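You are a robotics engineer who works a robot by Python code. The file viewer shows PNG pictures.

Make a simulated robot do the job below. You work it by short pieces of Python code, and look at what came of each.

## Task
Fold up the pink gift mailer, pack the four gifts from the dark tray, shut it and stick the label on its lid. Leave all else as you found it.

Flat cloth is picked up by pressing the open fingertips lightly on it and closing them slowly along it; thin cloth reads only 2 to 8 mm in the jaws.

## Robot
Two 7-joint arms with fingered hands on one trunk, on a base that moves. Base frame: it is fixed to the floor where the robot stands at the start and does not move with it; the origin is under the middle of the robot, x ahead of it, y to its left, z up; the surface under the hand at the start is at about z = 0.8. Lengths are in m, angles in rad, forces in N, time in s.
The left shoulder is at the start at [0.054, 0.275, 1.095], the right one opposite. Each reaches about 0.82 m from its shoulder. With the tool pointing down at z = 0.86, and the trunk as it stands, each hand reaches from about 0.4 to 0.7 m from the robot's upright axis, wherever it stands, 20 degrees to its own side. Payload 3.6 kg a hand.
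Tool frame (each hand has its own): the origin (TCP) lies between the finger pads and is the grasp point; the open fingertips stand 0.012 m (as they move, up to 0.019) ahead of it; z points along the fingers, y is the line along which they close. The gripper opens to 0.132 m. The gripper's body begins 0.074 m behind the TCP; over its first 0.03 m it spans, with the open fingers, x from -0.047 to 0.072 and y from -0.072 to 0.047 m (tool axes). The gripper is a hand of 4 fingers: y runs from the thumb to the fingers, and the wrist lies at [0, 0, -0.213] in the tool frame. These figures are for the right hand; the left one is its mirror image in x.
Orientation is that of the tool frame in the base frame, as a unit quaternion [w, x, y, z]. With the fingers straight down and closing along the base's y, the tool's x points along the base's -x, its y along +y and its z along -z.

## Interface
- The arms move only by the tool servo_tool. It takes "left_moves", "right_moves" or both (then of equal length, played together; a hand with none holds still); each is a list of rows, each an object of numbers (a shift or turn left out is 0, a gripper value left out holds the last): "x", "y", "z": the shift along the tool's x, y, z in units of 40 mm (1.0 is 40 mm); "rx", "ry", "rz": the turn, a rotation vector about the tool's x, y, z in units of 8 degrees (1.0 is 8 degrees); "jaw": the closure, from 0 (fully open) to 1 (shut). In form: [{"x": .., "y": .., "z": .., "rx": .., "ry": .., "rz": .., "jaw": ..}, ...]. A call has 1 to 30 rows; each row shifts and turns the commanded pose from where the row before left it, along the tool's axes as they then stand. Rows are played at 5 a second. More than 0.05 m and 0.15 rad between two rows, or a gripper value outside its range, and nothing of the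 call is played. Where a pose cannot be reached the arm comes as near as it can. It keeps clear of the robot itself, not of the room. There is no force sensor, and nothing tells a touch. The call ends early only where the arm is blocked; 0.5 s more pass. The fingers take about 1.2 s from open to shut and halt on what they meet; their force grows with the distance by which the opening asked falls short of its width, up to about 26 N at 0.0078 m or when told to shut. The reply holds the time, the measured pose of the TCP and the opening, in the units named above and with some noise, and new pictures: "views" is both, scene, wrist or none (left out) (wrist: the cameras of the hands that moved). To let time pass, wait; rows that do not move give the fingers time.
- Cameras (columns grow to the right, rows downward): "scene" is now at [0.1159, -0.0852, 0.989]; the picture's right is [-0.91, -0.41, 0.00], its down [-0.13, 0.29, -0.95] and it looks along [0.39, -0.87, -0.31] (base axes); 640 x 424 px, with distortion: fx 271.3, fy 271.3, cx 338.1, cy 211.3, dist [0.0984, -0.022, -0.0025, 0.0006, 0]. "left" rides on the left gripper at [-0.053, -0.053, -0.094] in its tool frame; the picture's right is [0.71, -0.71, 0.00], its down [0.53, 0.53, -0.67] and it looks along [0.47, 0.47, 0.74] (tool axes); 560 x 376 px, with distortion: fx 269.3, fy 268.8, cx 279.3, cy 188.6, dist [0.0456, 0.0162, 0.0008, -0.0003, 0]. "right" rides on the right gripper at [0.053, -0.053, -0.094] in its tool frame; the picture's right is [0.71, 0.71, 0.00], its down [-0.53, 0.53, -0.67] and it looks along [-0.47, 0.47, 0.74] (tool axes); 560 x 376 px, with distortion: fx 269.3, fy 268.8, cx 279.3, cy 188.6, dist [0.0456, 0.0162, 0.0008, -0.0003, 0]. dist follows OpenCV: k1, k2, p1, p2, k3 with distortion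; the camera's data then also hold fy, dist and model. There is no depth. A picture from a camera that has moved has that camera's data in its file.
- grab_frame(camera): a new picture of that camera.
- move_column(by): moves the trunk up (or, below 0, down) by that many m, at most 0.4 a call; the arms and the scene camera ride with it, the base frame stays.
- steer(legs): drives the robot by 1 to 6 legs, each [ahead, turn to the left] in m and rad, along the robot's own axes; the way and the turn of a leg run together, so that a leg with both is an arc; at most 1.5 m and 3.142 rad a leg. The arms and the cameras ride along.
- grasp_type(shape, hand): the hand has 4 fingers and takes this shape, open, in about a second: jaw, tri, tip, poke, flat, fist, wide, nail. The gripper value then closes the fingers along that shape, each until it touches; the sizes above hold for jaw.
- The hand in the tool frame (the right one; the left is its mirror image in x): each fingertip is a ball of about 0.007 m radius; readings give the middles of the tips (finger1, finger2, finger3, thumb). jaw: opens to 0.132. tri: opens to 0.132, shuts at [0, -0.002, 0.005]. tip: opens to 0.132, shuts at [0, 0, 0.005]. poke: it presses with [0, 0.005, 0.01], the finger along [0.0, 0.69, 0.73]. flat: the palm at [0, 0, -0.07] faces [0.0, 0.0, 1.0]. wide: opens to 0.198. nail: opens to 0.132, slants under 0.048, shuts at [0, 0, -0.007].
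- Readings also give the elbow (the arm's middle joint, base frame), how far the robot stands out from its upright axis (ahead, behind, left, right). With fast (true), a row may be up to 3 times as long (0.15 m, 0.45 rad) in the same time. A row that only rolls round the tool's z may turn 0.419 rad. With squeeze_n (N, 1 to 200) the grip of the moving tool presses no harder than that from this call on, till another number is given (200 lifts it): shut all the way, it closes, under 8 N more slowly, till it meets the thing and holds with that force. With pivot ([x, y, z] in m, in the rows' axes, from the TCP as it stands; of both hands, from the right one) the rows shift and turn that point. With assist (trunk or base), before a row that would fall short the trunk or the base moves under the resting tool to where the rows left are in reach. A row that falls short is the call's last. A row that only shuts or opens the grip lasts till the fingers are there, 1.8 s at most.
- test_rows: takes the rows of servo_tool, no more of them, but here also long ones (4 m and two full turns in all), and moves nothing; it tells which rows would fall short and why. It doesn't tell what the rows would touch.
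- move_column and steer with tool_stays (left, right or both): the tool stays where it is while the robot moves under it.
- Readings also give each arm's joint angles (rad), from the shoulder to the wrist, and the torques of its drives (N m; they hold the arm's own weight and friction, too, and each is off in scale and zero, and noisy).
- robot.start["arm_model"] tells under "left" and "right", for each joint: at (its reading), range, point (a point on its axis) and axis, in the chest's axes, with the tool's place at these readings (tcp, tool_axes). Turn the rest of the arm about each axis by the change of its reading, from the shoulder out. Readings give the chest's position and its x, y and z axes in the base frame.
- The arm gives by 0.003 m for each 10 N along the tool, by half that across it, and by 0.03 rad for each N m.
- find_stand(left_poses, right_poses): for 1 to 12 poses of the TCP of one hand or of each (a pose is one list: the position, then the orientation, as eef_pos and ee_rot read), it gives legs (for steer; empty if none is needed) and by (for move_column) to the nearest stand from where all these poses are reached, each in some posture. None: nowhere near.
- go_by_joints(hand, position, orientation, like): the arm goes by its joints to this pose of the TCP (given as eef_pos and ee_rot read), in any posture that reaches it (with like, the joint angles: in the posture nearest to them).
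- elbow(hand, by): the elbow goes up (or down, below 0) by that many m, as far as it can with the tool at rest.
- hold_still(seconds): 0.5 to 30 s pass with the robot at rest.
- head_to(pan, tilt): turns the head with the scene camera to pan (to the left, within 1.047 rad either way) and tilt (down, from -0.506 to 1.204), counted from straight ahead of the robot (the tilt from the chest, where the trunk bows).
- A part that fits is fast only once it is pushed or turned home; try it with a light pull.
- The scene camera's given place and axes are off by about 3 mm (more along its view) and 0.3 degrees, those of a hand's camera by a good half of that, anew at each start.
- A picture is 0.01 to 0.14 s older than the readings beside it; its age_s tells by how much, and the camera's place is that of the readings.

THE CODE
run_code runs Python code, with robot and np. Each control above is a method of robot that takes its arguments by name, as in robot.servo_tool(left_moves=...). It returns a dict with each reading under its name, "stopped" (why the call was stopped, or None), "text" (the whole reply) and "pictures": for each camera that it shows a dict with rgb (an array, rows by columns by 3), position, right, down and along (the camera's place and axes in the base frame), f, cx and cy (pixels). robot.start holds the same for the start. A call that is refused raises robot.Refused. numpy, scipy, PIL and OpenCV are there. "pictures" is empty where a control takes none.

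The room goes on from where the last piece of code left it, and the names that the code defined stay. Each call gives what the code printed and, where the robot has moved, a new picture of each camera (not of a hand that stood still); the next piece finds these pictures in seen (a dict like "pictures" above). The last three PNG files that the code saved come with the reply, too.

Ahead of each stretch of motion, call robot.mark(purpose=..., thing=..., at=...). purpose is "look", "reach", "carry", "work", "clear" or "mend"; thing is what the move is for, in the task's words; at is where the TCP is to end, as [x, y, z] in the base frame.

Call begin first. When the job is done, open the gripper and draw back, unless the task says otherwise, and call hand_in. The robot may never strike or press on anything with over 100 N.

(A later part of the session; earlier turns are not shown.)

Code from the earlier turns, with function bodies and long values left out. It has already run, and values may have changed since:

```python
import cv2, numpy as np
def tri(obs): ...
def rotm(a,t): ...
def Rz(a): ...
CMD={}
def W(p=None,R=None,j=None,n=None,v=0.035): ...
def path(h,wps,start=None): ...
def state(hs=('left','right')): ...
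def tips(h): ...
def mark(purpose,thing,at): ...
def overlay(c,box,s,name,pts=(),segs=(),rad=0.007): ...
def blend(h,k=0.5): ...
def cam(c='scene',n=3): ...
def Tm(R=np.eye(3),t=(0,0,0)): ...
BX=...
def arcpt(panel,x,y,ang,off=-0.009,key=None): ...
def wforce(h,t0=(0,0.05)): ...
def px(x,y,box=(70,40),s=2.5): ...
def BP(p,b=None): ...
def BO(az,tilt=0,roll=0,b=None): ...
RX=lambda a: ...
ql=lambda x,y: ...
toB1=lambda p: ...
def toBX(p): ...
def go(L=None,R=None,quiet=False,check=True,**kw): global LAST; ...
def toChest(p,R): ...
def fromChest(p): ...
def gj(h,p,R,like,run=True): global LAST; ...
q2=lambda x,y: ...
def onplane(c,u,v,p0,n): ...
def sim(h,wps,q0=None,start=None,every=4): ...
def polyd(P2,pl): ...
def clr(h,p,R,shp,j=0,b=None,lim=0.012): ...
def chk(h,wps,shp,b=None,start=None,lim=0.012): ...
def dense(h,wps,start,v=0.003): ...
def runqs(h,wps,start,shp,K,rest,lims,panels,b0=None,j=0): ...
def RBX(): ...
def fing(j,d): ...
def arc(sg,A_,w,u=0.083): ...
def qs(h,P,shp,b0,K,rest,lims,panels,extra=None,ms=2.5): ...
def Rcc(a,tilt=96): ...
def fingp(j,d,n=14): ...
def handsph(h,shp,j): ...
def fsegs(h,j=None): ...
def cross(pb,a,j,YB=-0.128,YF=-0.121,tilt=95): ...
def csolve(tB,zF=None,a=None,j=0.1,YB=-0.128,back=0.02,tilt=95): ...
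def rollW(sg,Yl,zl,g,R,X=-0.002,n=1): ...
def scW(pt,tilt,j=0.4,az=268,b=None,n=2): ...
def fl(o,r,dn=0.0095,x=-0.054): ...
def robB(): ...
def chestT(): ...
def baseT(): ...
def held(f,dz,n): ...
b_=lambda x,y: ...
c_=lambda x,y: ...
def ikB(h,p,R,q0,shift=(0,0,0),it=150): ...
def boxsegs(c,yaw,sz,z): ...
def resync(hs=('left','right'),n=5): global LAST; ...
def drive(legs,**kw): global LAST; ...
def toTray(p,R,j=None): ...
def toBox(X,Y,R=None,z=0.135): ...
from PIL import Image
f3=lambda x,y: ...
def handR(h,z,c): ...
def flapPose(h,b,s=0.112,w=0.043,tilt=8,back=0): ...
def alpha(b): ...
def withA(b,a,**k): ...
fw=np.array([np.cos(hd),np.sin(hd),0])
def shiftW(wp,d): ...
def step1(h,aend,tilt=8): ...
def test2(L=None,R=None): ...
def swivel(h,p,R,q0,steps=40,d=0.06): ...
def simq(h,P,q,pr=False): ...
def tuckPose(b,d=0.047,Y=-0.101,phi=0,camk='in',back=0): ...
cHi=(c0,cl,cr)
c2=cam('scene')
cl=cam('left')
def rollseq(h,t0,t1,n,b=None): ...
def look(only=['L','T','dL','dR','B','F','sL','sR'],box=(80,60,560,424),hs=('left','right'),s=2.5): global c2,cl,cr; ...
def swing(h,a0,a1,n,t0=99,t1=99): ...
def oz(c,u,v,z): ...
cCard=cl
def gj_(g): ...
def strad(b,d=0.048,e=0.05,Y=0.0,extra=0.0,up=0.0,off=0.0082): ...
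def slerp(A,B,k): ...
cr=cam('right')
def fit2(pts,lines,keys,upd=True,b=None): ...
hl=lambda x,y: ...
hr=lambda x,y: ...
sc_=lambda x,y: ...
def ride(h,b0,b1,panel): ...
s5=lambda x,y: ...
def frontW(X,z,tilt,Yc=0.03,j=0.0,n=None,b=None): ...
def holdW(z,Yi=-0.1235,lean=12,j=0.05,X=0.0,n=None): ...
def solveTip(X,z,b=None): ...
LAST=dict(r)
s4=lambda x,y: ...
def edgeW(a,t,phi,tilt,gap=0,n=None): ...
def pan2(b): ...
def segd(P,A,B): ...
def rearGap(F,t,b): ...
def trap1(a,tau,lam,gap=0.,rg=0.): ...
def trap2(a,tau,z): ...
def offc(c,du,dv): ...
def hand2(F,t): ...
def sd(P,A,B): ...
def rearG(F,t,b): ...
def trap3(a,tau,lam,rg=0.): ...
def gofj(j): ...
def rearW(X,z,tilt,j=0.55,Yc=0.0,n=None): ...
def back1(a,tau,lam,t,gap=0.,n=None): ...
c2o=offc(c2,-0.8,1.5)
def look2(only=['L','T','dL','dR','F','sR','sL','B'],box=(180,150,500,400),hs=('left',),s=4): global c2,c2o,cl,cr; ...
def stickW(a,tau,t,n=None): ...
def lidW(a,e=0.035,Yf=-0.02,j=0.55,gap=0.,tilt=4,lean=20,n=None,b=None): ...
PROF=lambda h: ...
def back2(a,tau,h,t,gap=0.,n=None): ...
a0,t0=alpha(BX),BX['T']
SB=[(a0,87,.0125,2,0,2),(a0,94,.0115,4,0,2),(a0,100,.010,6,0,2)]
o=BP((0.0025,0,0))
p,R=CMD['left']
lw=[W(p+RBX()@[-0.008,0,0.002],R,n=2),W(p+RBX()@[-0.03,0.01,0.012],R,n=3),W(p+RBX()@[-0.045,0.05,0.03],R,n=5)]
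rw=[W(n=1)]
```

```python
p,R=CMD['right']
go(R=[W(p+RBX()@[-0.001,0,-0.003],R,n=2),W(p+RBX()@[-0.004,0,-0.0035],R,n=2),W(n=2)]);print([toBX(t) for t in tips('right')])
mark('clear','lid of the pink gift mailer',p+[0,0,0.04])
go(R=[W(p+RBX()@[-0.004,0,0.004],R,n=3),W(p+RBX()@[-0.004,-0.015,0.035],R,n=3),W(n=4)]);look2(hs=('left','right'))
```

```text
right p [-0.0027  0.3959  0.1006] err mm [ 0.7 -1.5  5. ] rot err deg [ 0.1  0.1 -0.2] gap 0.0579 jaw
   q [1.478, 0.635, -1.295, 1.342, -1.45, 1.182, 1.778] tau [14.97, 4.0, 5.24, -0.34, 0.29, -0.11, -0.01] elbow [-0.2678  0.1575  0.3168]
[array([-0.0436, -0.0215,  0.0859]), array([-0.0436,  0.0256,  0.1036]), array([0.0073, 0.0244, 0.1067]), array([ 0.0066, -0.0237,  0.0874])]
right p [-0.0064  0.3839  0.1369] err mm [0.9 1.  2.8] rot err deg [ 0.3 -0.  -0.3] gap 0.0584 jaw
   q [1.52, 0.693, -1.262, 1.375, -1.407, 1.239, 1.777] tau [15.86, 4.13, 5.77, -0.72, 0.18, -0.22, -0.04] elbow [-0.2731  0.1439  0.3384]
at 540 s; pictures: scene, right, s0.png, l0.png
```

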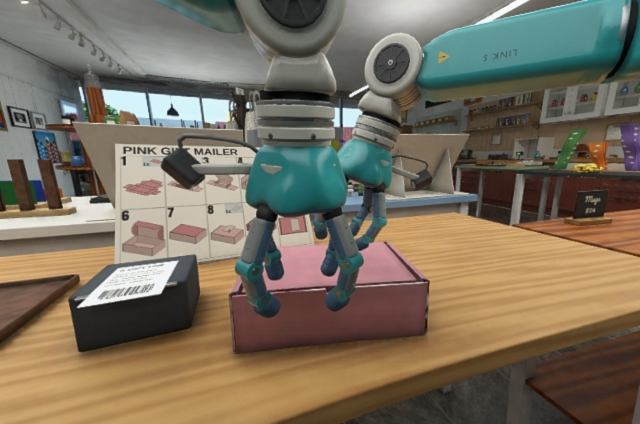

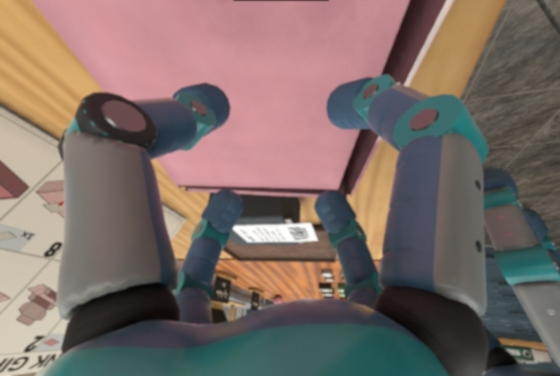

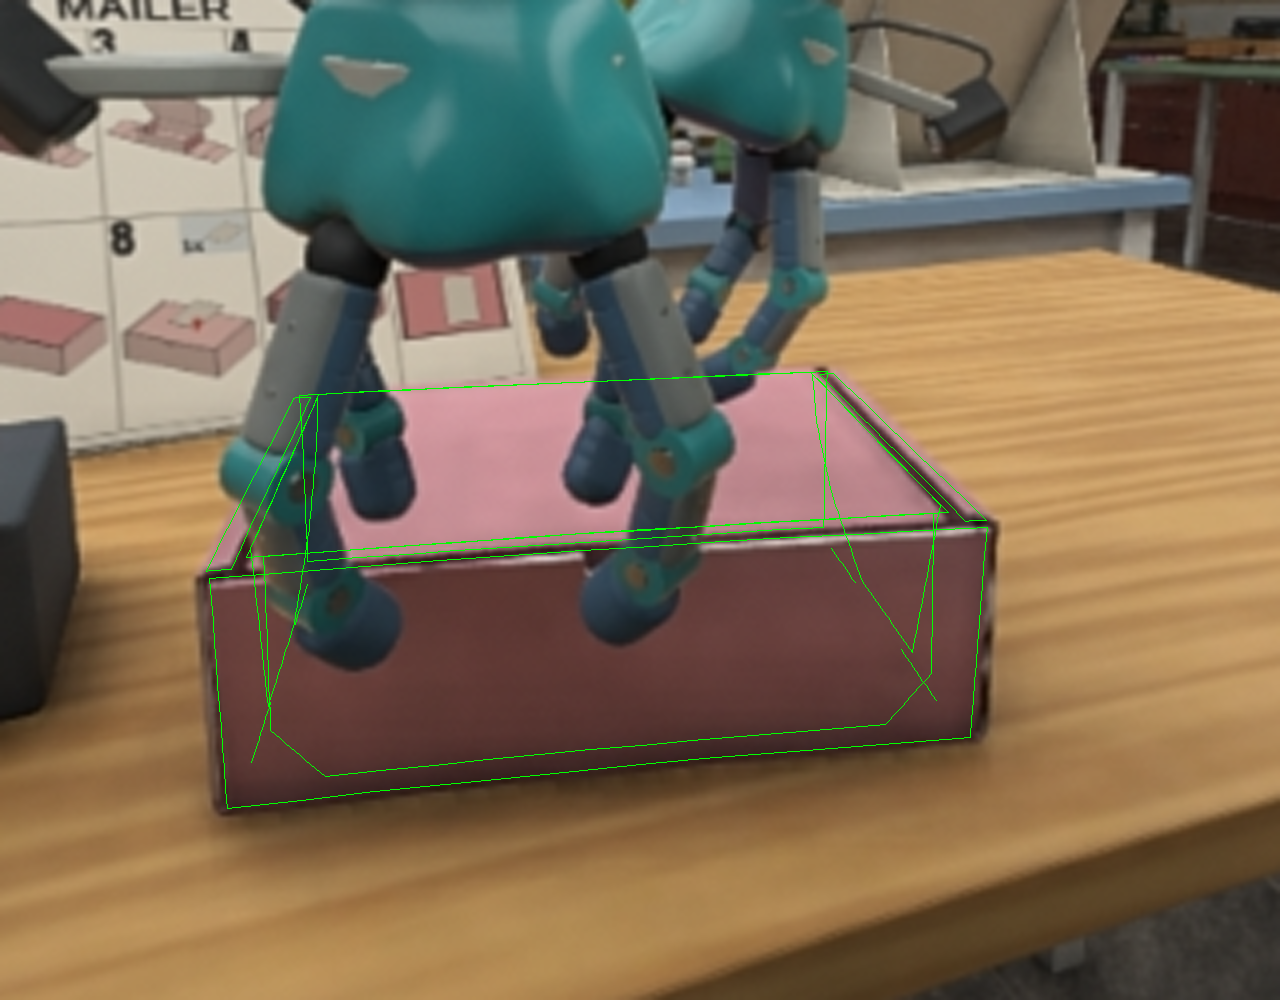

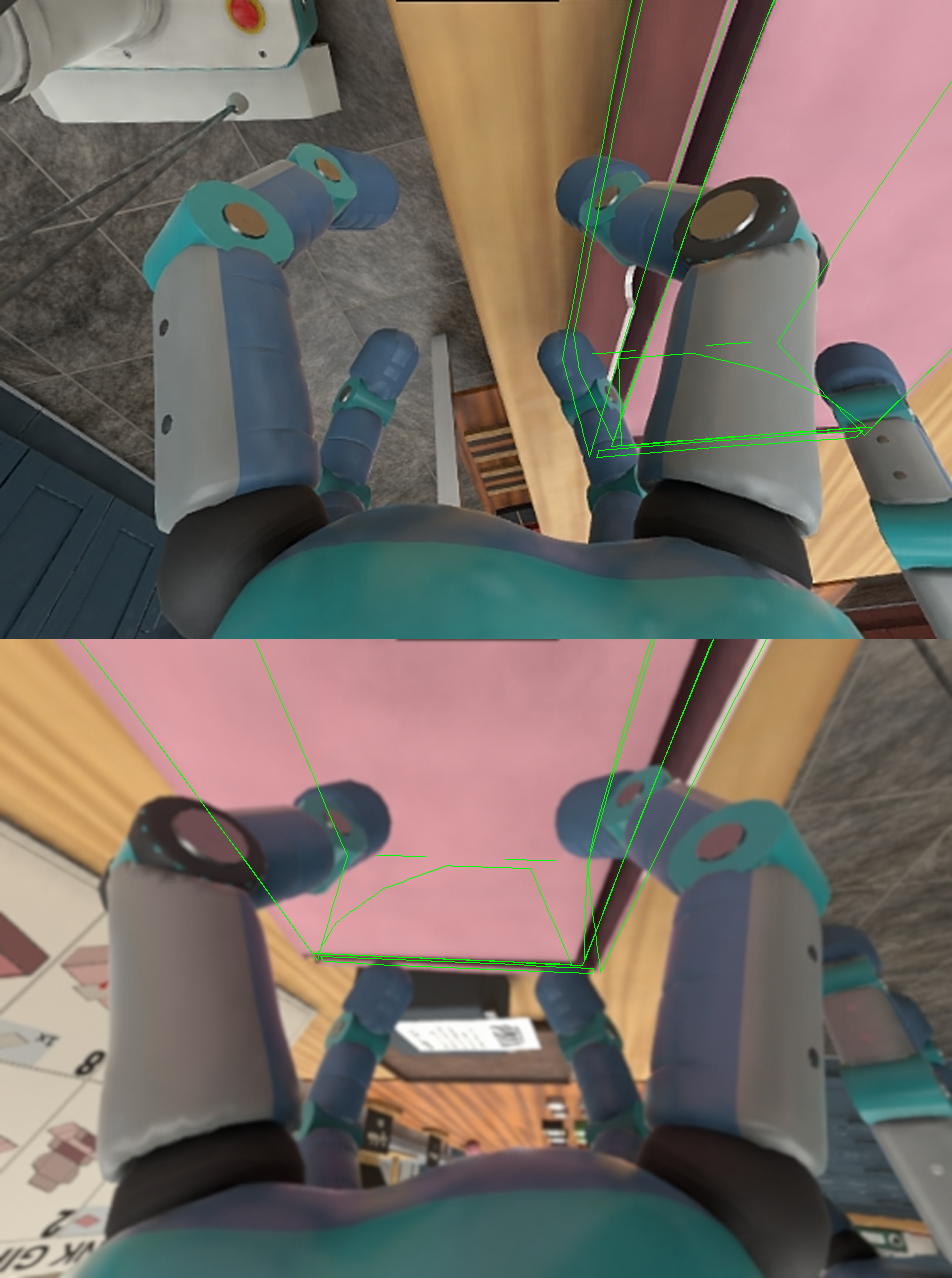

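```python
for nm,c,u in [('hinge',cr,hr(62,640)),('hinge',cr,hr(292,955)),('lidfront',cr,hr(697,642)),('lidfront',cr,hr(578,960)),('Fin',cr,hr(748,642)),('Fout',cr,hr(763,642)),('lidfrontL',cl,hl(775,5)),('FinL',cl,hl(738,5)),('FoutL',cl,hl(729,5))]:
    print(nm,toBX(oz(c,*u,0.0805)).round(4))
cH,clH,crH=cHi
Image.fromarray(np.hstack([overlay(cH,(60,215,220,350),5,None),overlay(c2,(55,240,215,375),5,None)])).save('a.png')
Image.fromarray(np.hstack([overlay(clH,(180,125,300,230),6,None),overlay(cCard,(335,0,455,105),6,None)])).save('b.png')
overlay(c2,(230,210,330,245),12,'c.png');print(cH['position'],c2['position'],clH['position'])
```

```text
hinge [ 0.0857 -0.048   0.0805]
hinge [0.0941 0.115  0.0805]
lidfront [-0.0677 -0.0511  0.0805]
lidfront [-0.0676  0.1062  0.0805]
Fin [-0.0789 -0.0507  0.0805]
Fout [-0.0822 -0.0506  0.0805]
lidfrontL [-0.0708  0.0957  0.0805]
FinL [-0.0808  0.0962  0.0805]
FoutL [-0.0832  0.0963  0.0805]
[-0.2072  0.4917  0.4007] [-0.3575  0.5315  0.2395] [-0.028   0.3787  0.3821]
at 540 s; pictures: a.png, b.png, c.png
```

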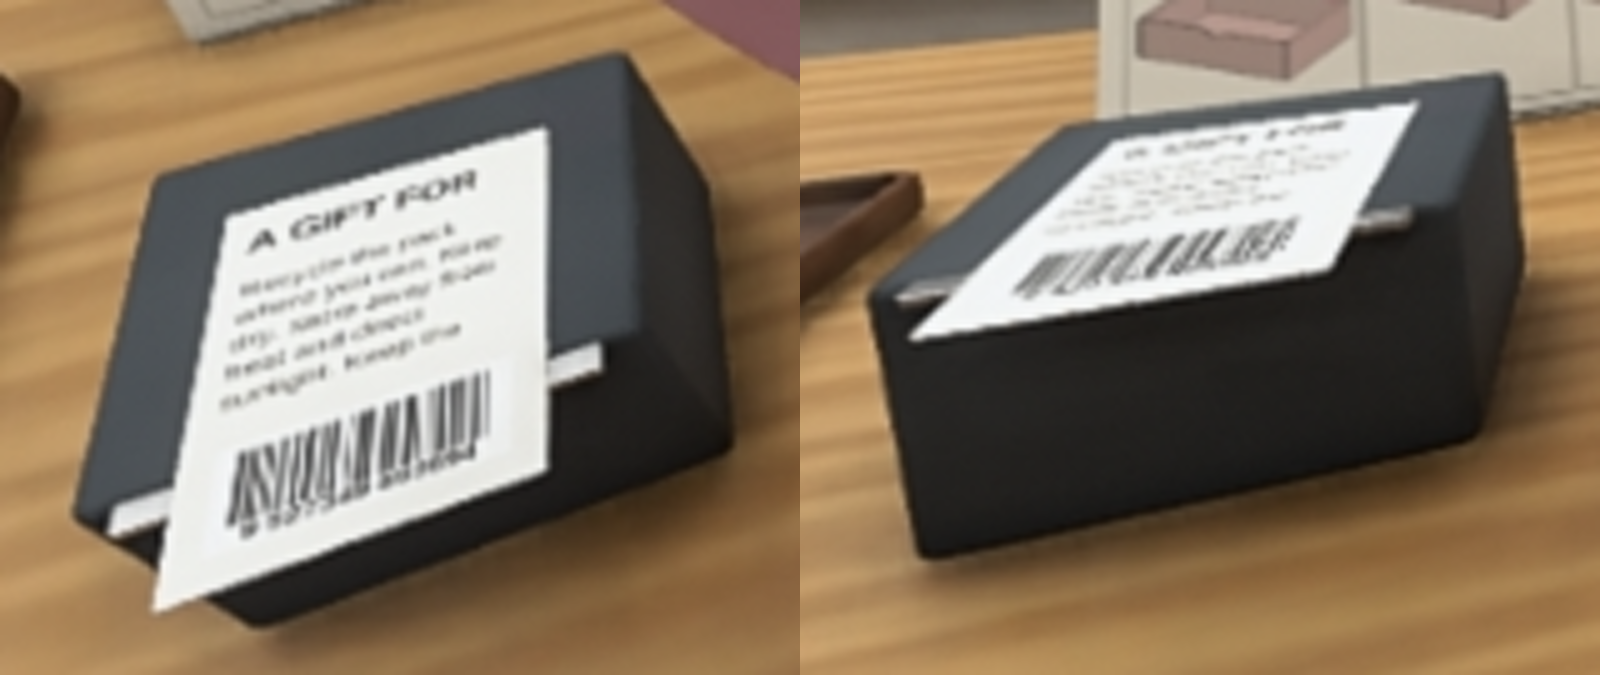

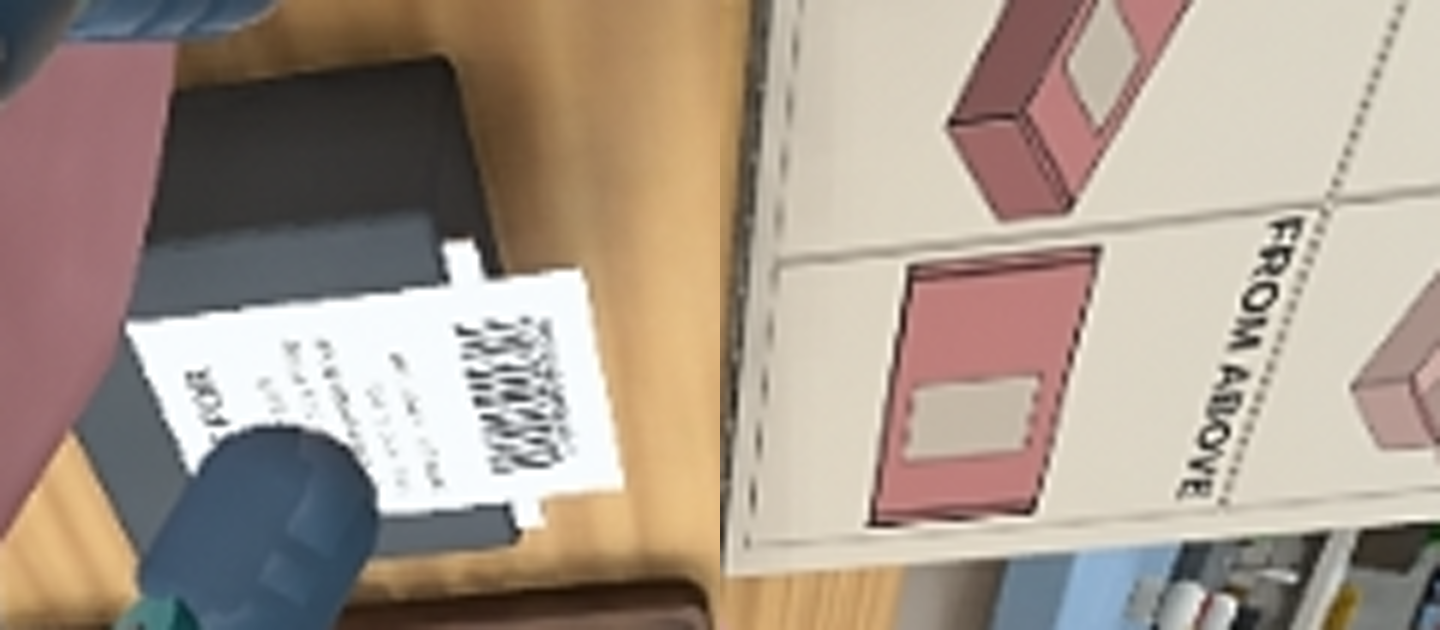

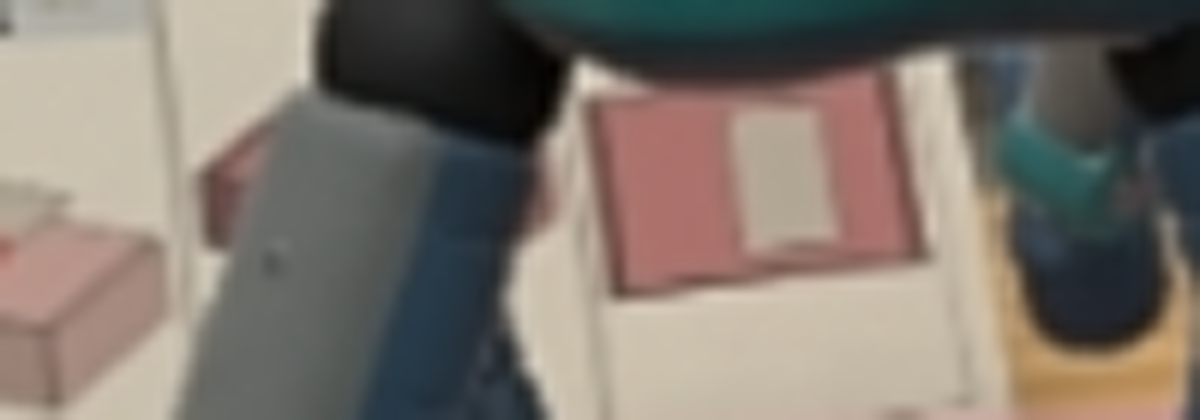

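```python
a_=lambda x,y:px(x,y,(60,215),5);b_=lambda x,y:px(x-800,y,(55,240),5);c_=lambda x,y:px(x,y,(180,125),6)
LB={}
for nm,A,Bq,C in [('FL',(227,215),(1115,141),None),('FR',(549,127),(1421,101),(125,323)),('NR',(549,470),(1331,270),(583,268)),('NL',(153,611),(907,340),(624,486)),
   ('dBL',(153,180),(1060,127),None),('dBR',(627,52),(1503,72),None),('dFR',(640,335),(1455,203),(432,212)),('dFL',(73,515),(868,293),(518,543)),('barR',(603,372),(1410,222),(472,240)),('barL',(112,538),(900,300),(543,525))]:
    o=[(cH,*a_(*A)),(c2o,*b_(*Bq))]+([(clH,*c_(*C))] if C else [])
    P,e=tri(o);LB[nm]=P;print(nm,P.round(4),e)
print('len',np.linalg.norm(LB['FR']-LB['NR']),np.linalg.norm(LB['FL']-LB['NL']),'wid',np.linalg.norm(LB['FR']-LB['FL']),np.linalg.norm(LB['NR']-LB['NL']))
print('dir',[np.degrees(np.arctan2(*(LB[a]-LB[b])[[1,0]])) for a,b in (('FR','NR'),('FL','NL'),('NL','NR'),('FL','FR'))])
Hm=cv2.getPerspectiveTransform(np.float32([[908,265],[1103,245],[1033,513],[867,524]]),np.float32([[-0.081,0.126],[0.081,0.126],[0.081,-0.126],[-0.081,-0.126]]))
Q=cv2.perspectiveTransform(np.float32([[[912,385],[1044,374],[1026,452],[903,462]]]),Hm)[0];print(Q,Q.mean(0));print(robB(),BX)
```

```text
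FL [0.137  0.6806 0.0736] [array([ 1.5, -0.2]), array([-1.3, -0.1])]
FR [0.1337 0.6045 0.0748] [array([ 0.3, -0.7]), array([-1.3, -0.2]), array([ 0.3, -1.1])]
NR [0.0205 0.61   0.0731] [array([-0. , -0.6]), array([-1.7, -0.4]), array([ 0.2, -1.4])]
NL [0.0247 0.6867 0.0721] [array([ 0.1, -0.7]), array([-1.8, -0.4]), array([ 0.1, -1. ])]
dBL [0.1604 0.6996 0.0725] [array([ 1.5, -0.2]), array([-1.2, -0.1])]
dBR [0.1557 0.5825 0.0735] [array([ 0.5, -0. ]), array([-0.4, -0. ])]
dFR [0.0516 0.588  0.072 ] [array([ 0.4, -1.2]), array([-1.9, -0.1]), array([ 0.5, -1.4])]
dFL [0.0588 0.7055 0.0706] [array([ 0.7, -0.5]), array([-1.8, -0.4]), array([ 0. , -0.7])]
barR [0.0444 0.5974 0.0719] [array([ 0.1, -1.1]), array([-2. , -0.2]), array([ 0.5, -1.6])]
barL [0.0491 0.6971 0.0716] [array([ 0.3, -1.4]), array([-2.5, -0.3]), array([ 0.4, -1.4])]
len 0.11330509996741946 0.11252869454737582 wid 0.07615939283585269 0.0768004767287423
dir [np.float64(-2.7561219159571473), np.float64(-3.0841327548490245), np.float64(86.87511509112313), np.float64(87.45465686658349)]
[[-0.0597  0.0167]
 [ 0.0584  0.0165]
 [ 0.0595 -0.0597]
 [-0.0556 -0.0605]] [ 0.0006 -0.0218]
(array([-0.518,  0.589]), np.float64(-14.2)) {'x': 0.015445876211815562, 'y': 0.39223146541965964, 'th': -14.796794533919089, 'z': 0.002, 'pitch': 0, 'roll': 0, 'F': 87.3, 'B': 88, 'L': 92, 'T': 86, 'eFL': 90, 'eFR': 90, 'eBL': 90, 'eBR': 90, 'oL': 90, 'oR': 90, 'sL': 90, 'sR': 90, 'iL': 90, 'iR': 90, 'dL': 88, 'dR': 88}
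at 540 s; pictures: none, as the robot has not moved
```

```python
LAZ=-2.9;LN0=np.array([0.0226,0.6483,0.0727]);LW,LL=0.0764,0.1135
def Tlab(near,az,pitch=0): return Tm(Rz(np.radians(az))@rotm([0,1,0],np.radians(pitch)),near)
TL0=Tlab(LN0,LAZ)
def labW(T,yaw=0,dy=0.0,depth=0.013,back=0,j=None,n=None,hp=0,h='left',camv=(0,0,1)):
    Rl=T[:3,:3];z=Rl@Rz(np.radians(yaw))@rotm([0,1,0],np.radians(hp))@[1,0,0]
    return W((T@[depth,dy,0,1])[:3]-z*(0.003+back),handR(h,z,Rl@np.array(camv,float)),j=j,n=n)
def Ttar(pitch,lift=0,dx=0):
    far=BP((0.008+LL/2+dx,-0.022,0.081+lift));Rl=RBX()@rotm([0,1,0],np.radians(pitch));return Tm(Rl,far-Rl@[LL,0,0])
def labseq(yaw,dy):
    return [labW(TL0,yaw,dy,back=0.06,j=0.7),labW(TL0,yaw,dy),labW(Tlab(LN0+[-0.01,0,0.05],LAZ,15),yaw,dy),labW(Tlab(LN0+[-0.04,0,0.07],LAZ,10),yaw,dy),labW(Ttar(15,0.03),yaw,dy),labW(Ttar(20),yaw,dy),labW(Ttar(20),yaw,dy,back=0.06)]
for d,dz in [(0,0),(0.1,0),(0.1,0.1),(0.18,0.05)]:
    for yaw,dy in [(0,0),(-35,0.022)]:
        wp=shiftW(labseq(yaw,dy),fw*d+[0,0,dz]);print(d,dz,yaw,end=' ');simq('left',path('left',wp),np.array(LAST['left_joint angles']))
        print('     ',test2(L=wp))
```

```text
0 0 0 left min [ 1.77 -0.02 -2.53  1.5  -2.8   1.25  1.59] max [ 2.11  0.43 -1.68  2.26 -1.42  1.97  2.51] end [ 2.09 -0.   -1.98  1.7  -2.36  1.48  1.66] err 0.0119
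      every row is in reach
0 0 -35 left min [ 1.92 -0.26 -2.53  1.73 -2.82  1.02  2.18] max [ 2.52  0.47 -1.68  2.42 -1.45  1.97  2.68] end [ 2.52 -0.26 -2.53  2.03 -2.82  1.2   2.68] err 0.1539
      left hand would fall short: row 12, 13, 14, 15, 16, 17, 18, 19, 20, 21, 22, 23, 24, 25, 26, 27, 28, 29, 30 (row 12: joint 3, 5 at 
0.1 0 0 left min [ 1.75 -0.06 -2.53  1.08 -2.82  1.02  1.42] max [ 2.06  0.43 -1.68  1.93 -1.42  1.73  2.29] end [ 2.05 -0.01 -2.12  1.38 -2.35  1.17  1.54] err 0.005
      left hand would fall short: row 27 (row 27: the arm would meet the robot's body; short by 0.01 m and 0.0 rad; another posture of t
0.1 0 -35 left min [ 0.62 -0.06 -2.53  1.35 -2.82  0.73 -0.6 ] max [ 2.22  0.5  -0.37  2.16 -1.45  1.63  2.49] end [ 0.62  0.02 -0.37  1.67 -2.82  0.85 -0.59] err 0.1727
      left hand would fall short: row 11, 12, 13, 14, 15, 16, 17, 18, 19, 20, 21, 22, 23, 24, 25, 26, 27, 28, 29, 30 (row 11: joint 3, 5
0.1 0.1 0 left min [ 1.96  0.04 -2.53  1.21 -2.78  0.96  1.34] max [ 2.3   0.54 -1.67  2.04 -1.41  1.65  2.27] end [ 2.29  0.09 -2.1   1.46 -2.16  1.08  1.45] err 0.0002
      left hand would fall short: row 27, 30 (row 27: the arm would meet the robot's body; short by 0.012 m and 0.017 rad; the last pose
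0.1 0.1 -35 left min [ 0.68  0.28 -2.53  1.49 -2.82  0.62 -0.22] max [ 2.31  1.09 -0.51  2.25 -1.44  1.54  2.45] end [ 0.99  0.39 -0.67  1.78 -2.76  0.96  0.01] err 0.16
      left hand would fall short: row 12, 13, 14, 15, 16, 17, 18, 19, 20, 21, 22, 23, 24, 25, 26, 27, 28, 29, 30 (row 12: joint 3, 5 at 
0.18 0.05 0 left min [ 1.8  -0.15 -2.53  0.55 -2.82  0.75  1.  ] max [ 2.09  0.44 -1.68  1.7  -1.41  1.46  2.26] end [ 2.07 -0.02 -2.2   1.06 -2.19  0.91  1.31] err 0.0003
      left hand would fall short: row 26, 27, 28 (row 26: the arm would meet the robot's body; short by 0.029 m and 0.017 rad; the last 
0.18 0.05 -35 left min [ 0.76  0.25 -2.53  0.97 -2.82  0.39 -0.05] max [ 2.18  0.9  -0.63  2.03 -1.44  1.24  2.39] end [ 1.12  0.41 -0.86  1.37 -2.68  0.59  0.04] err 0.1729
      left hand would fall short: row 11, 12, 13, 14, 15, 16, 17, 18, 19, 20, 21, 22, 23, 24, 25, 26, 27, 28, 29, 30 (row 11: joint 3, 5
at 540 s; pictures: scene
```

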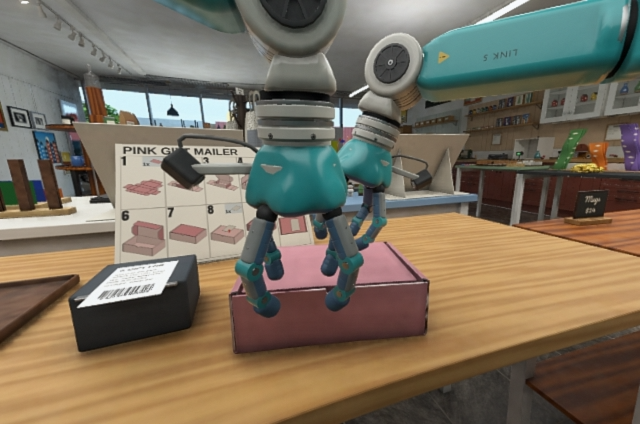

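```python
BX.update(B=85.3);BX.update(withA(BX,-0.7,T=83))
p,R=CMD['left'];w1=labW(TL0,back=0.035,j=0.66)
lw=[W(np.array([-0.115,0.56,0.13]),slerp(R,w1['R'],0.45),j=0.6),W(np.array([-0.06,0.645,0.09]),slerp(R,w1['R'],0.87),j=0.66),w1]
chk('left',lw,'jaw',lim=0.025)
seq=lw+labseq(0,0)[1:]
sim('left',seq,every=3)
p2,R2=CMD['right']
rw=[W(BP((0.035,-0.115,0.145)),R2,j=0.6,n=10)]
print(test2(L=lw,R=rw));print(test2(L=seq,R=rw))
```

```text
0 [ 1.96  0.43 -1.67  1.7  -1.41  1.26  2.32] 0.0 elbow [-0.13  0.75  0.44] wrist [-0.16  0.48  0.34]
3 [ 2.07  0.38 -1.78  1.86 -1.57  1.35  2.34] 0.0 elbow [-0.15  0.73  0.46] wrist [-0.21  0.49  0.32]
6 [ 2.16  0.3  -1.91  2.03 -1.74  1.45  2.4 ] 0.0 elbow [-0.17  0.7   0.48] wrist [-0.26  0.51  0.28]
9 [ 2.17  0.15 -2.15  2.15 -2.    1.57  2.48] 0.0 elbow [-0.18  0.67  0.46] wrist [-0.27  0.56  0.21]
12 [ 2.07 -0.05 -2.48  2.18 -2.24  1.74  2.6 ] 0.0 elbow [-0.19  0.63  0.4 ] wrist [-0.27  0.63  0.13]
15 [ 1.77  0.26 -2.52  1.92 -2.8   1.87  2.13] 0.0 elbow [-0.12  0.73  0.35] wrist [-0.18  0.66  0.07]
18 [ 2.02  0.42 -2.41  2.21 -2.68  1.69  2.06] 0.0 elbow [-0.13  0.75  0.44] wrist [-0.2   0.66  0.18]
21 [ 2.04  0.3  -2.28  2.13 -2.59  1.71  1.98] 0.0 elbow [-0.14  0.71  0.44] wrist [-0.22  0.6   0.18]
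24 [ 2.05  0.15 -2.15  1.87 -2.51  1.57  1.82] 0.0 elbow [-0.16  0.67  0.43] wrist [-0.22  0.52  0.19]
27 [ 2.03 -0.02 -2.06  1.54 -2.46  1.41  1.63] 0.0 elbow [-0.19  0.63  0.4 ] wrist [-0.22  0.43  0.19]
30 [ 2.08 -0.   -1.97  1.7  -2.36  1.48  1.66] 0.0 elbow [-0.19  0.63  0.42] wrist [-0.27  0.44  0.21]
every row is in reach
every row is in reach
at 540 s; pictures: scene
```

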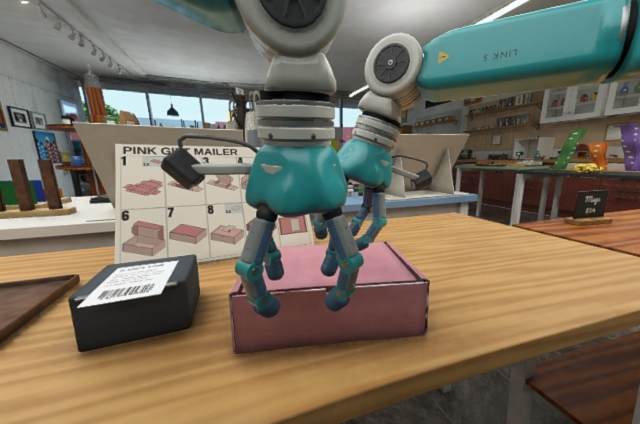

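```python
w1=labW(TL0,back=0.033,j=0.64,hp=7)
lw=[W(np.array([-0.11,0.56,0.13]),slerp(R,w1['R'],0.45),j=0.6),W(np.array([-0.05,0.645,0.09]),slerp(R,w1['R'],0.87),j=0.64),dict(w1,n=4)]
chk('left',lw,'jaw',lim=0.025)
mark('reach','label',labW(TL0,hp=7)['p'])
go(L=lw,R=rw)
def labsegs(T): 
    P=[(T@[x,y,0,1])[:3] for x,y in ((0,-LW/2),(LL,-LW/2),(LL,LW/2),(0,LW/2))];return [(P[i],P[(i+1)%4]) for i in range(4)]
cl=cam('left');c2=cam('scene');c2o=offc(c2,-0.8,1.5)
overlay(cl,(0,0,560,376),2,'l0.png',segs=labsegs(TL0),pts=tips('left'));overlay(c2o,(20,200,260,400),5,'s0.png',segs=labsegs(TL0),pts=tips('left'));print(tips('left'))
```

```text
left p [-0.0011  0.6487  0.0781] err mm [-1.  -0.7  1. ] rot err deg [ 0.2  0.  -0.2] gap 0.0462 jaw
   q [1.909, 0.159, -2.56, 2.082, -2.627, 1.794, 2.285] tau [12.3, 5.77, 0.92, -1.01, -0.02, 0.6, -0.01] elbow [-0.1363  0.6895  0.3839]
right p [0.0193 0.2714 0.1482] err mm [-0.6 -0.7  3.2] rot err deg [ 0.3 -0.  -0.3] gap 0.0529 jaw
   q [1.48, 0.785, -1.216, 1.138, -1.323, 1.333, 1.44] tau [16.5, 4.94, 5.24, -0.58, 0.23, -0.19, -0.07] elbow [-0.2934  0.1197  0.3404]
[[0.0086 0.6708 0.0986]
 [0.0028 0.6704 0.0557]
 [0.0004 0.6273 0.0561]
 [0.0063 0.6267 0.0978]]
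at 544 s; pictures: scene, right, left, l0.png, s0.png
```

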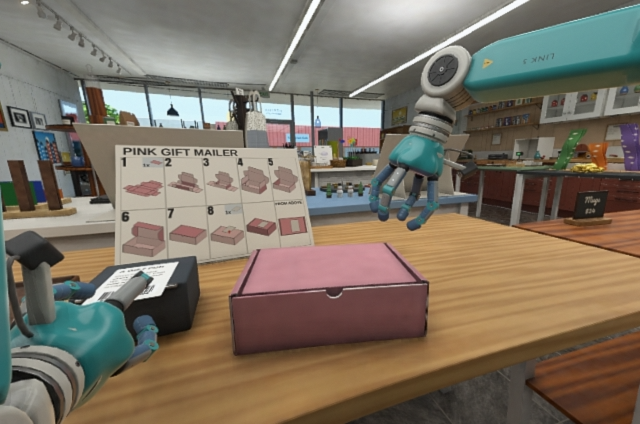

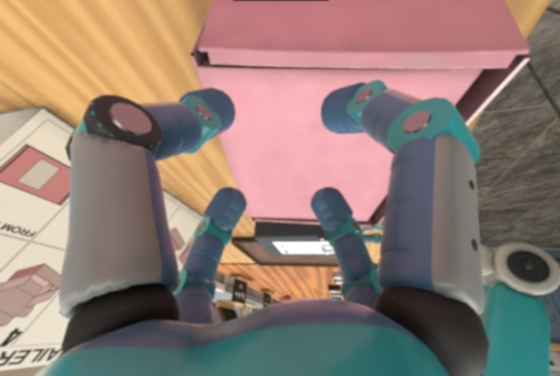

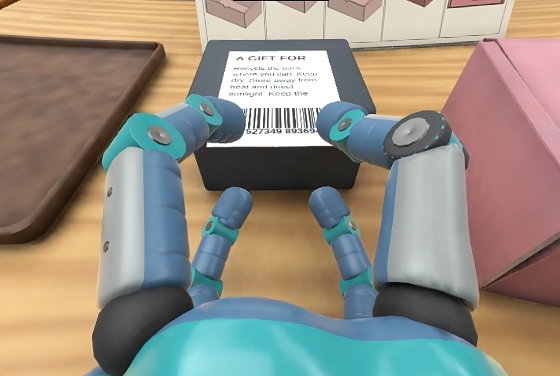

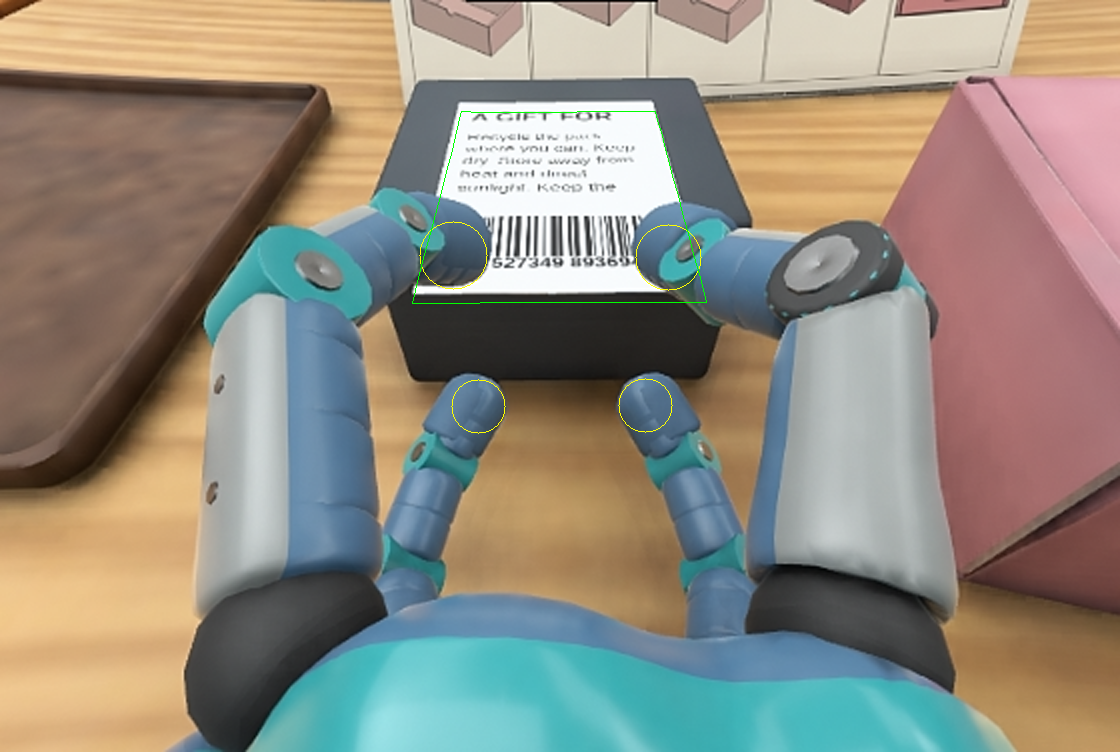

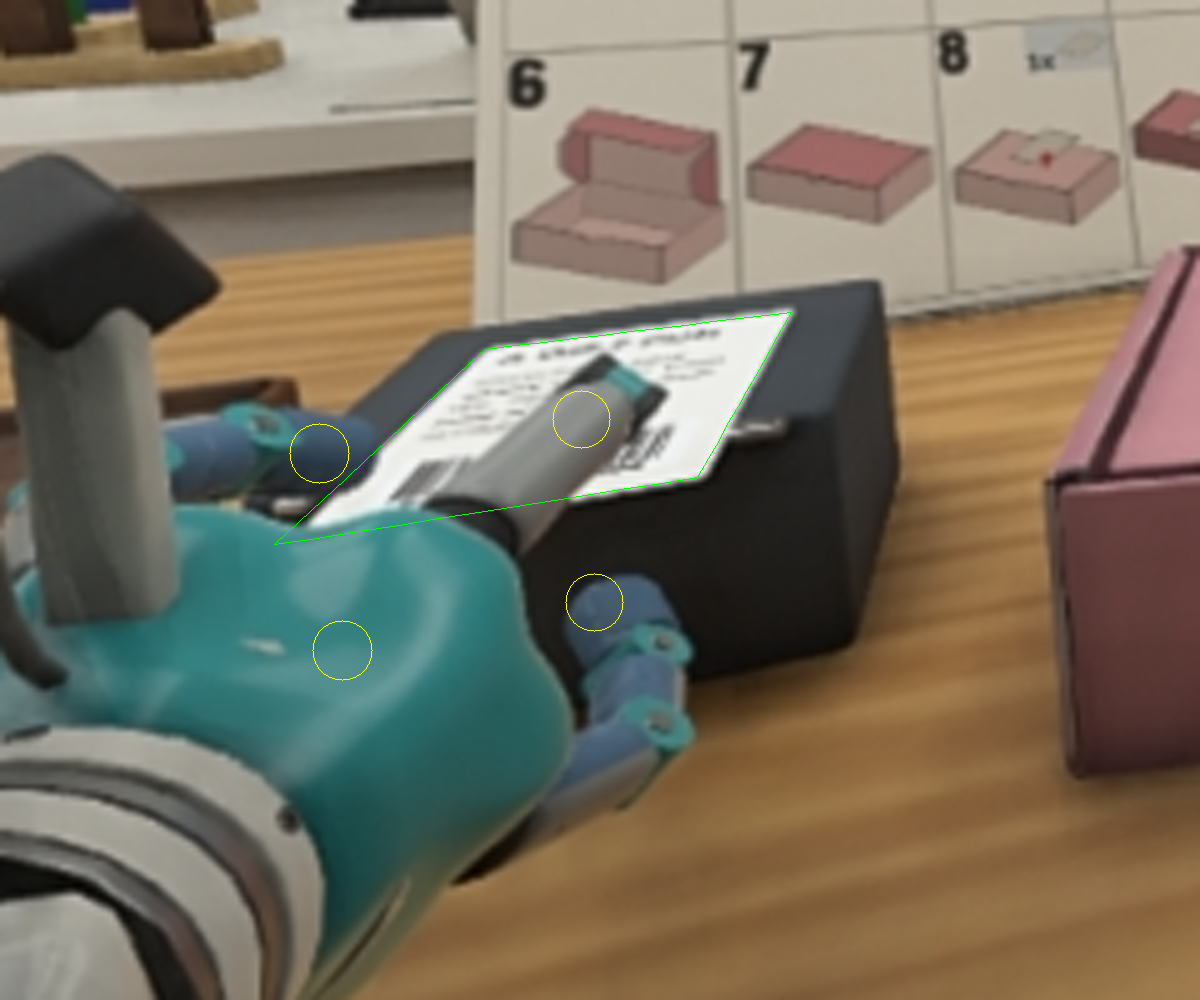

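```python
h2=lambda x,y:px(x,y,(0,0),2)
P,e=tri([(clH,*c_(125,323)),(cl,*h2(654,101))]);print('FR',P,e)
P,e=tri([(clH,*c_(624,486)),(cl,*h2(413,293))]);print('NL',P,e)
for z in (0.073,0.0745,0.076): print(z,oz(cl,*h2(457,102),z),oz(cl,*h2(654,101),z),oz(cl,*h2(560,294),z),oz(clH,*c_(583,268),z),oz(clH,*c_(624,486),z))
overlay(cl,(180,30,380,200),6,'a.png')
```

```text
FR [0.1342 0.6055 0.0763] [array([-0.1,  0.1]), array([0.1, 0.2])]
NL [0.0248 0.6856 0.0757] [array([-0. ,  0.1]), array([0.2, 0.2])]
0.073 [0.1464 0.6831 0.073 ] [0.1428 0.6037 0.073 ] [0.0258 0.648  0.073 ] [0.0213 0.6125 0.073 ] [0.0252 0.6881 0.073 ]
0.0745 [0.1426 0.6826 0.0745] [0.1391 0.6046 0.0745] [0.024  0.6481 0.0745] [0.0211 0.6114 0.0745] [0.025  0.6866 0.0745]
0.076 [0.1389 0.6822 0.076 ] [0.1354 0.6054 0.076 ] [0.0222 0.6482 0.076 ] [0.0209 0.6102 0.076 ] [0.0247 0.6851 0.076 ]
at 544 s; pictures: a.png
```

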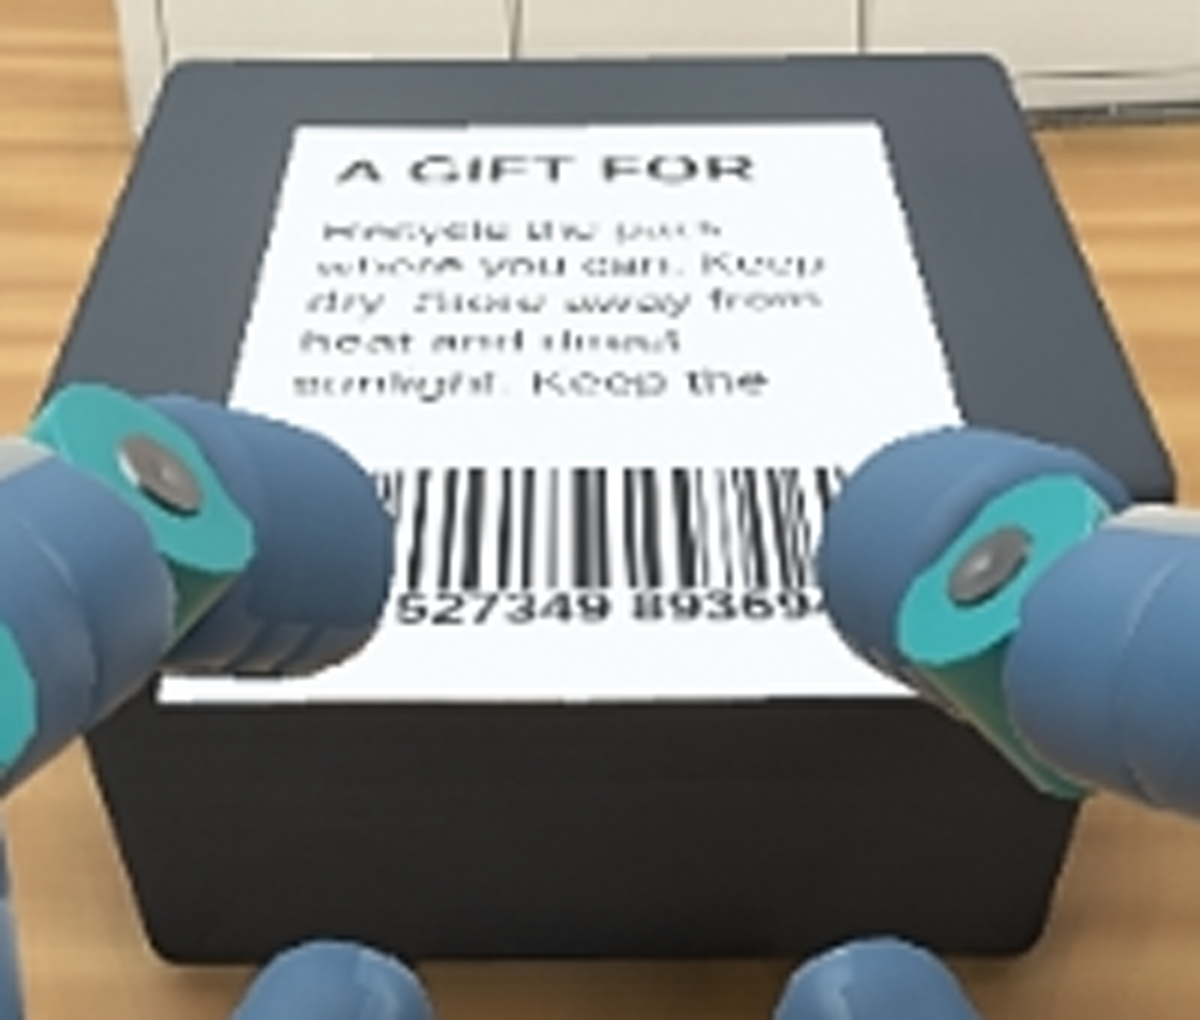

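```python
LN0=np.array([0.0228,0.648,0.076]);LL=0.114;TL0=Tlab(LN0,LAZ);DP=0.012
blend('left',0.7)
wp=labW(TL0,depth=DP,hp=7,j=0.72,n=4)
go(L=[wp,W(j=0.9,n=2),W(j=1,n=2),W(n=2)],squeeze_n=20);print(LAST['left_fingertips'],tips('left'))
cl=cam('left');c2=cam('scene');c2o=offc(c2,-0.8,-0.5)
overlay(cl,(120,20,440,260),3.5,'l0.png',segs=labsegs(TL0));overlay(c2o,(20,200,260,400),5,'s0.png',segs=labsegs(TL0));print()
```

```text
left p [0.0341 0.6492 0.0765] err mm [2.3 1.7 0.1] rot err deg [ 0.1 -0.1 -0.1] gap 0.0134 jaw
   q [1.892, 0.23, -2.564, 2.0, -2.702, 1.716, 2.208] tau [11.5, 4.75, 1.57, -0.65, -0.21, 0.04, -0.04] elbow [-0.1248  0.7131  0.3849]
[[-0.0073, -0.0002, 0.0022], [0.0006, 0.0062, 0.0016], [0.0061, 0.0001, 0.0015], [0.0003, -0.0061, 0.001]] [[0.0372 0.6541 0.0815]
 [0.0353 0.6531 0.0715]
 [0.0348 0.645  0.072 ]
 [0.0354 0.6446 0.0804]]
at 548 s; pictures: scene, left, l0.png, s0.png
```

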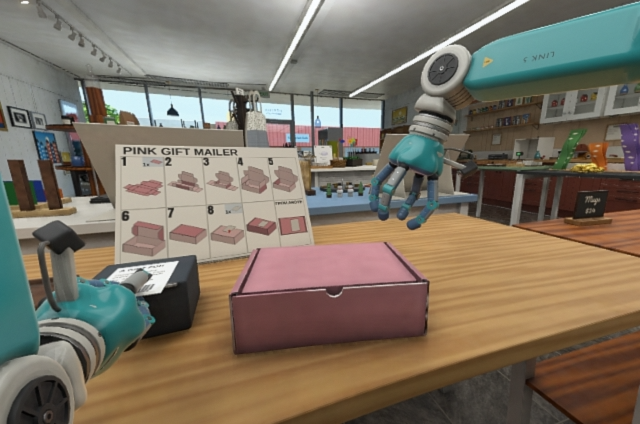

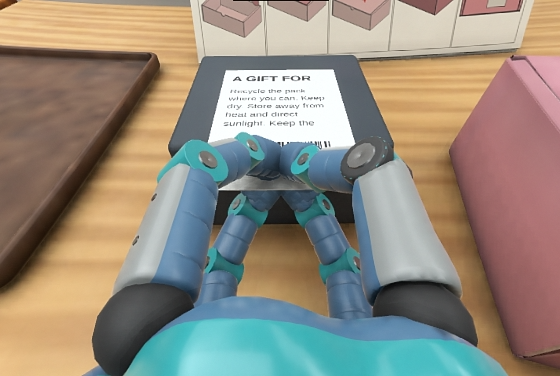

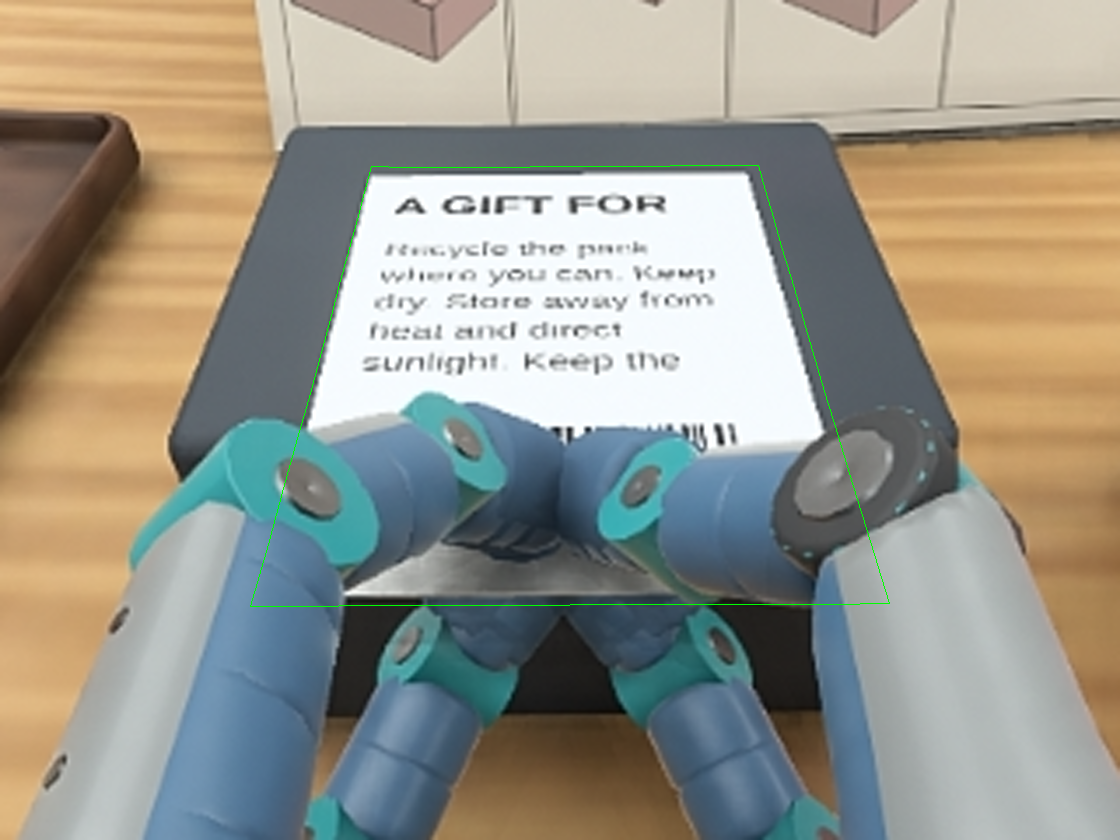

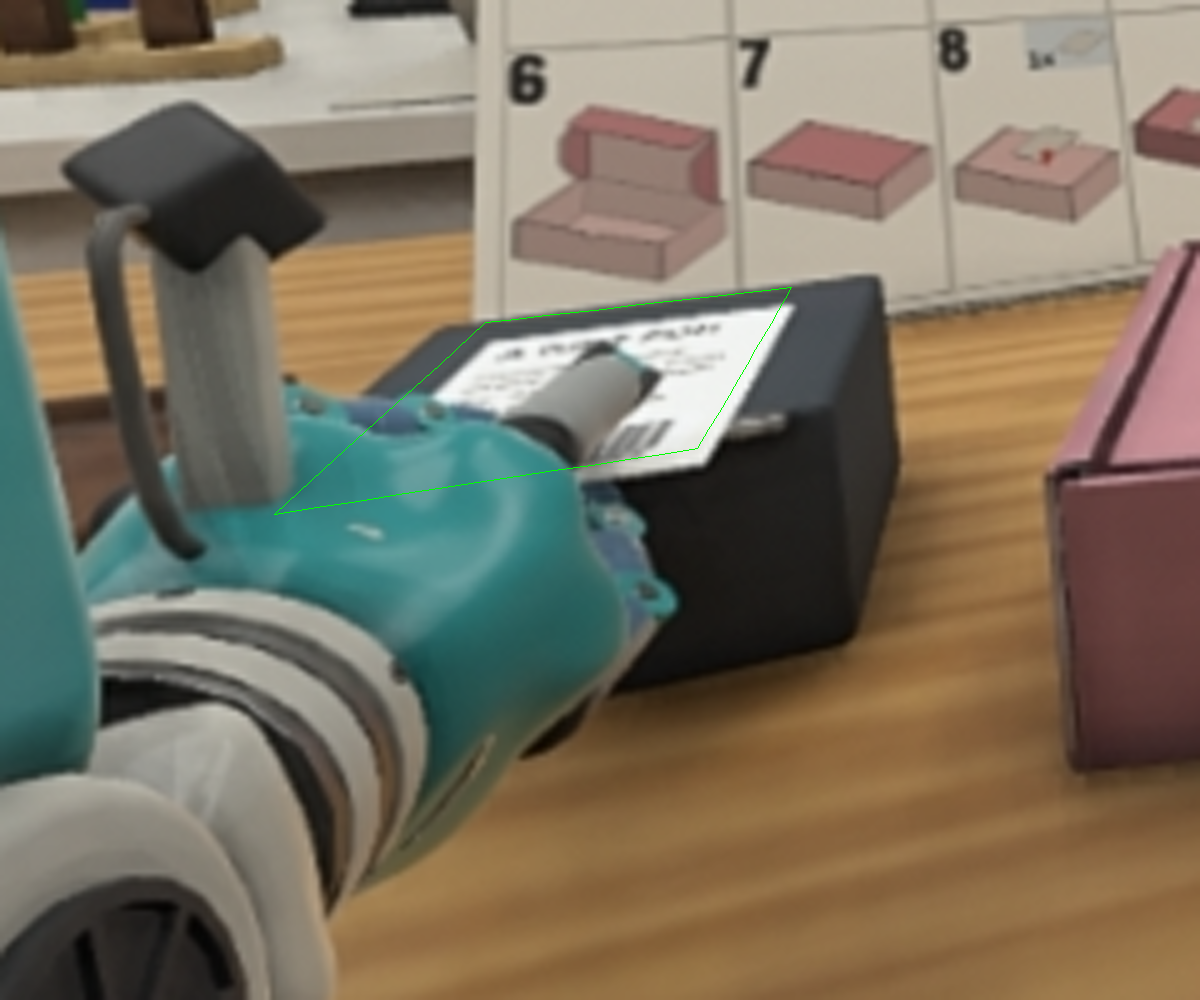

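```python
FAR=(TL0@[LL,0,0,1])[:3]
def Tpeel(pitch,pull=0,lift=0):
    Rl=Rz(np.radians(LAZ))@rotm([0,1,0],np.radians(pitch));return Tm(Rl,FAR+Rz(np.radians(LAZ))@[-pull,0,lift]-Rl@[LL,0,0])
mark('carry','label',labW(Ttar(20),depth=DP)['p'])
lw=[labW(Tpeel(3,0.001),depth=DP,hp=6,n=2),labW(Tpeel(8,0.003),depth=DP,hp=4,n=2),labW(Tpeel(14,0.008,0.004),depth=DP,hp=1,n=3),labW(Tpeel(13,0.02,0.022),depth=DP,hp=0,n=3)]
go(L=lw);T1=Tpeel(13,0.02,0.022)
cl=cam('left');c2=cam('scene');c2o=offc(c2,0,1.5)
overlay(cl,(120,0,440,260),3.5,'l0.png',segs=labsegs(T1));overlay(c2o,(20,150,260,350),5,'s0.png',segs=labsegs(T1));print(LAST['left_fingertips'])
```

```text
left p [0.0143 0.6487 0.1213] err mm [-0.2  0.3 -0.3] rot err deg [-0.1  0.   0.1] gap 0.0133 jaw
   q [2.061, 0.34, -2.485, 2.187, -2.644, 1.625, 2.152] tau [12.75, 6.15, 1.21, -1.27, -0.11, 0.64, -0.05] elbow [-0.1406  0.7279  0.4475]
[[-0.0073, -0.0002, 0.0022], [-0.0007, 0.0067, 0.0015], [0.0061, 0.0001, 0.0015], [-0.0001, -0.0065, 0.0016]]
at 551 s; pictures: scene, left, l0.png, s0.png
```

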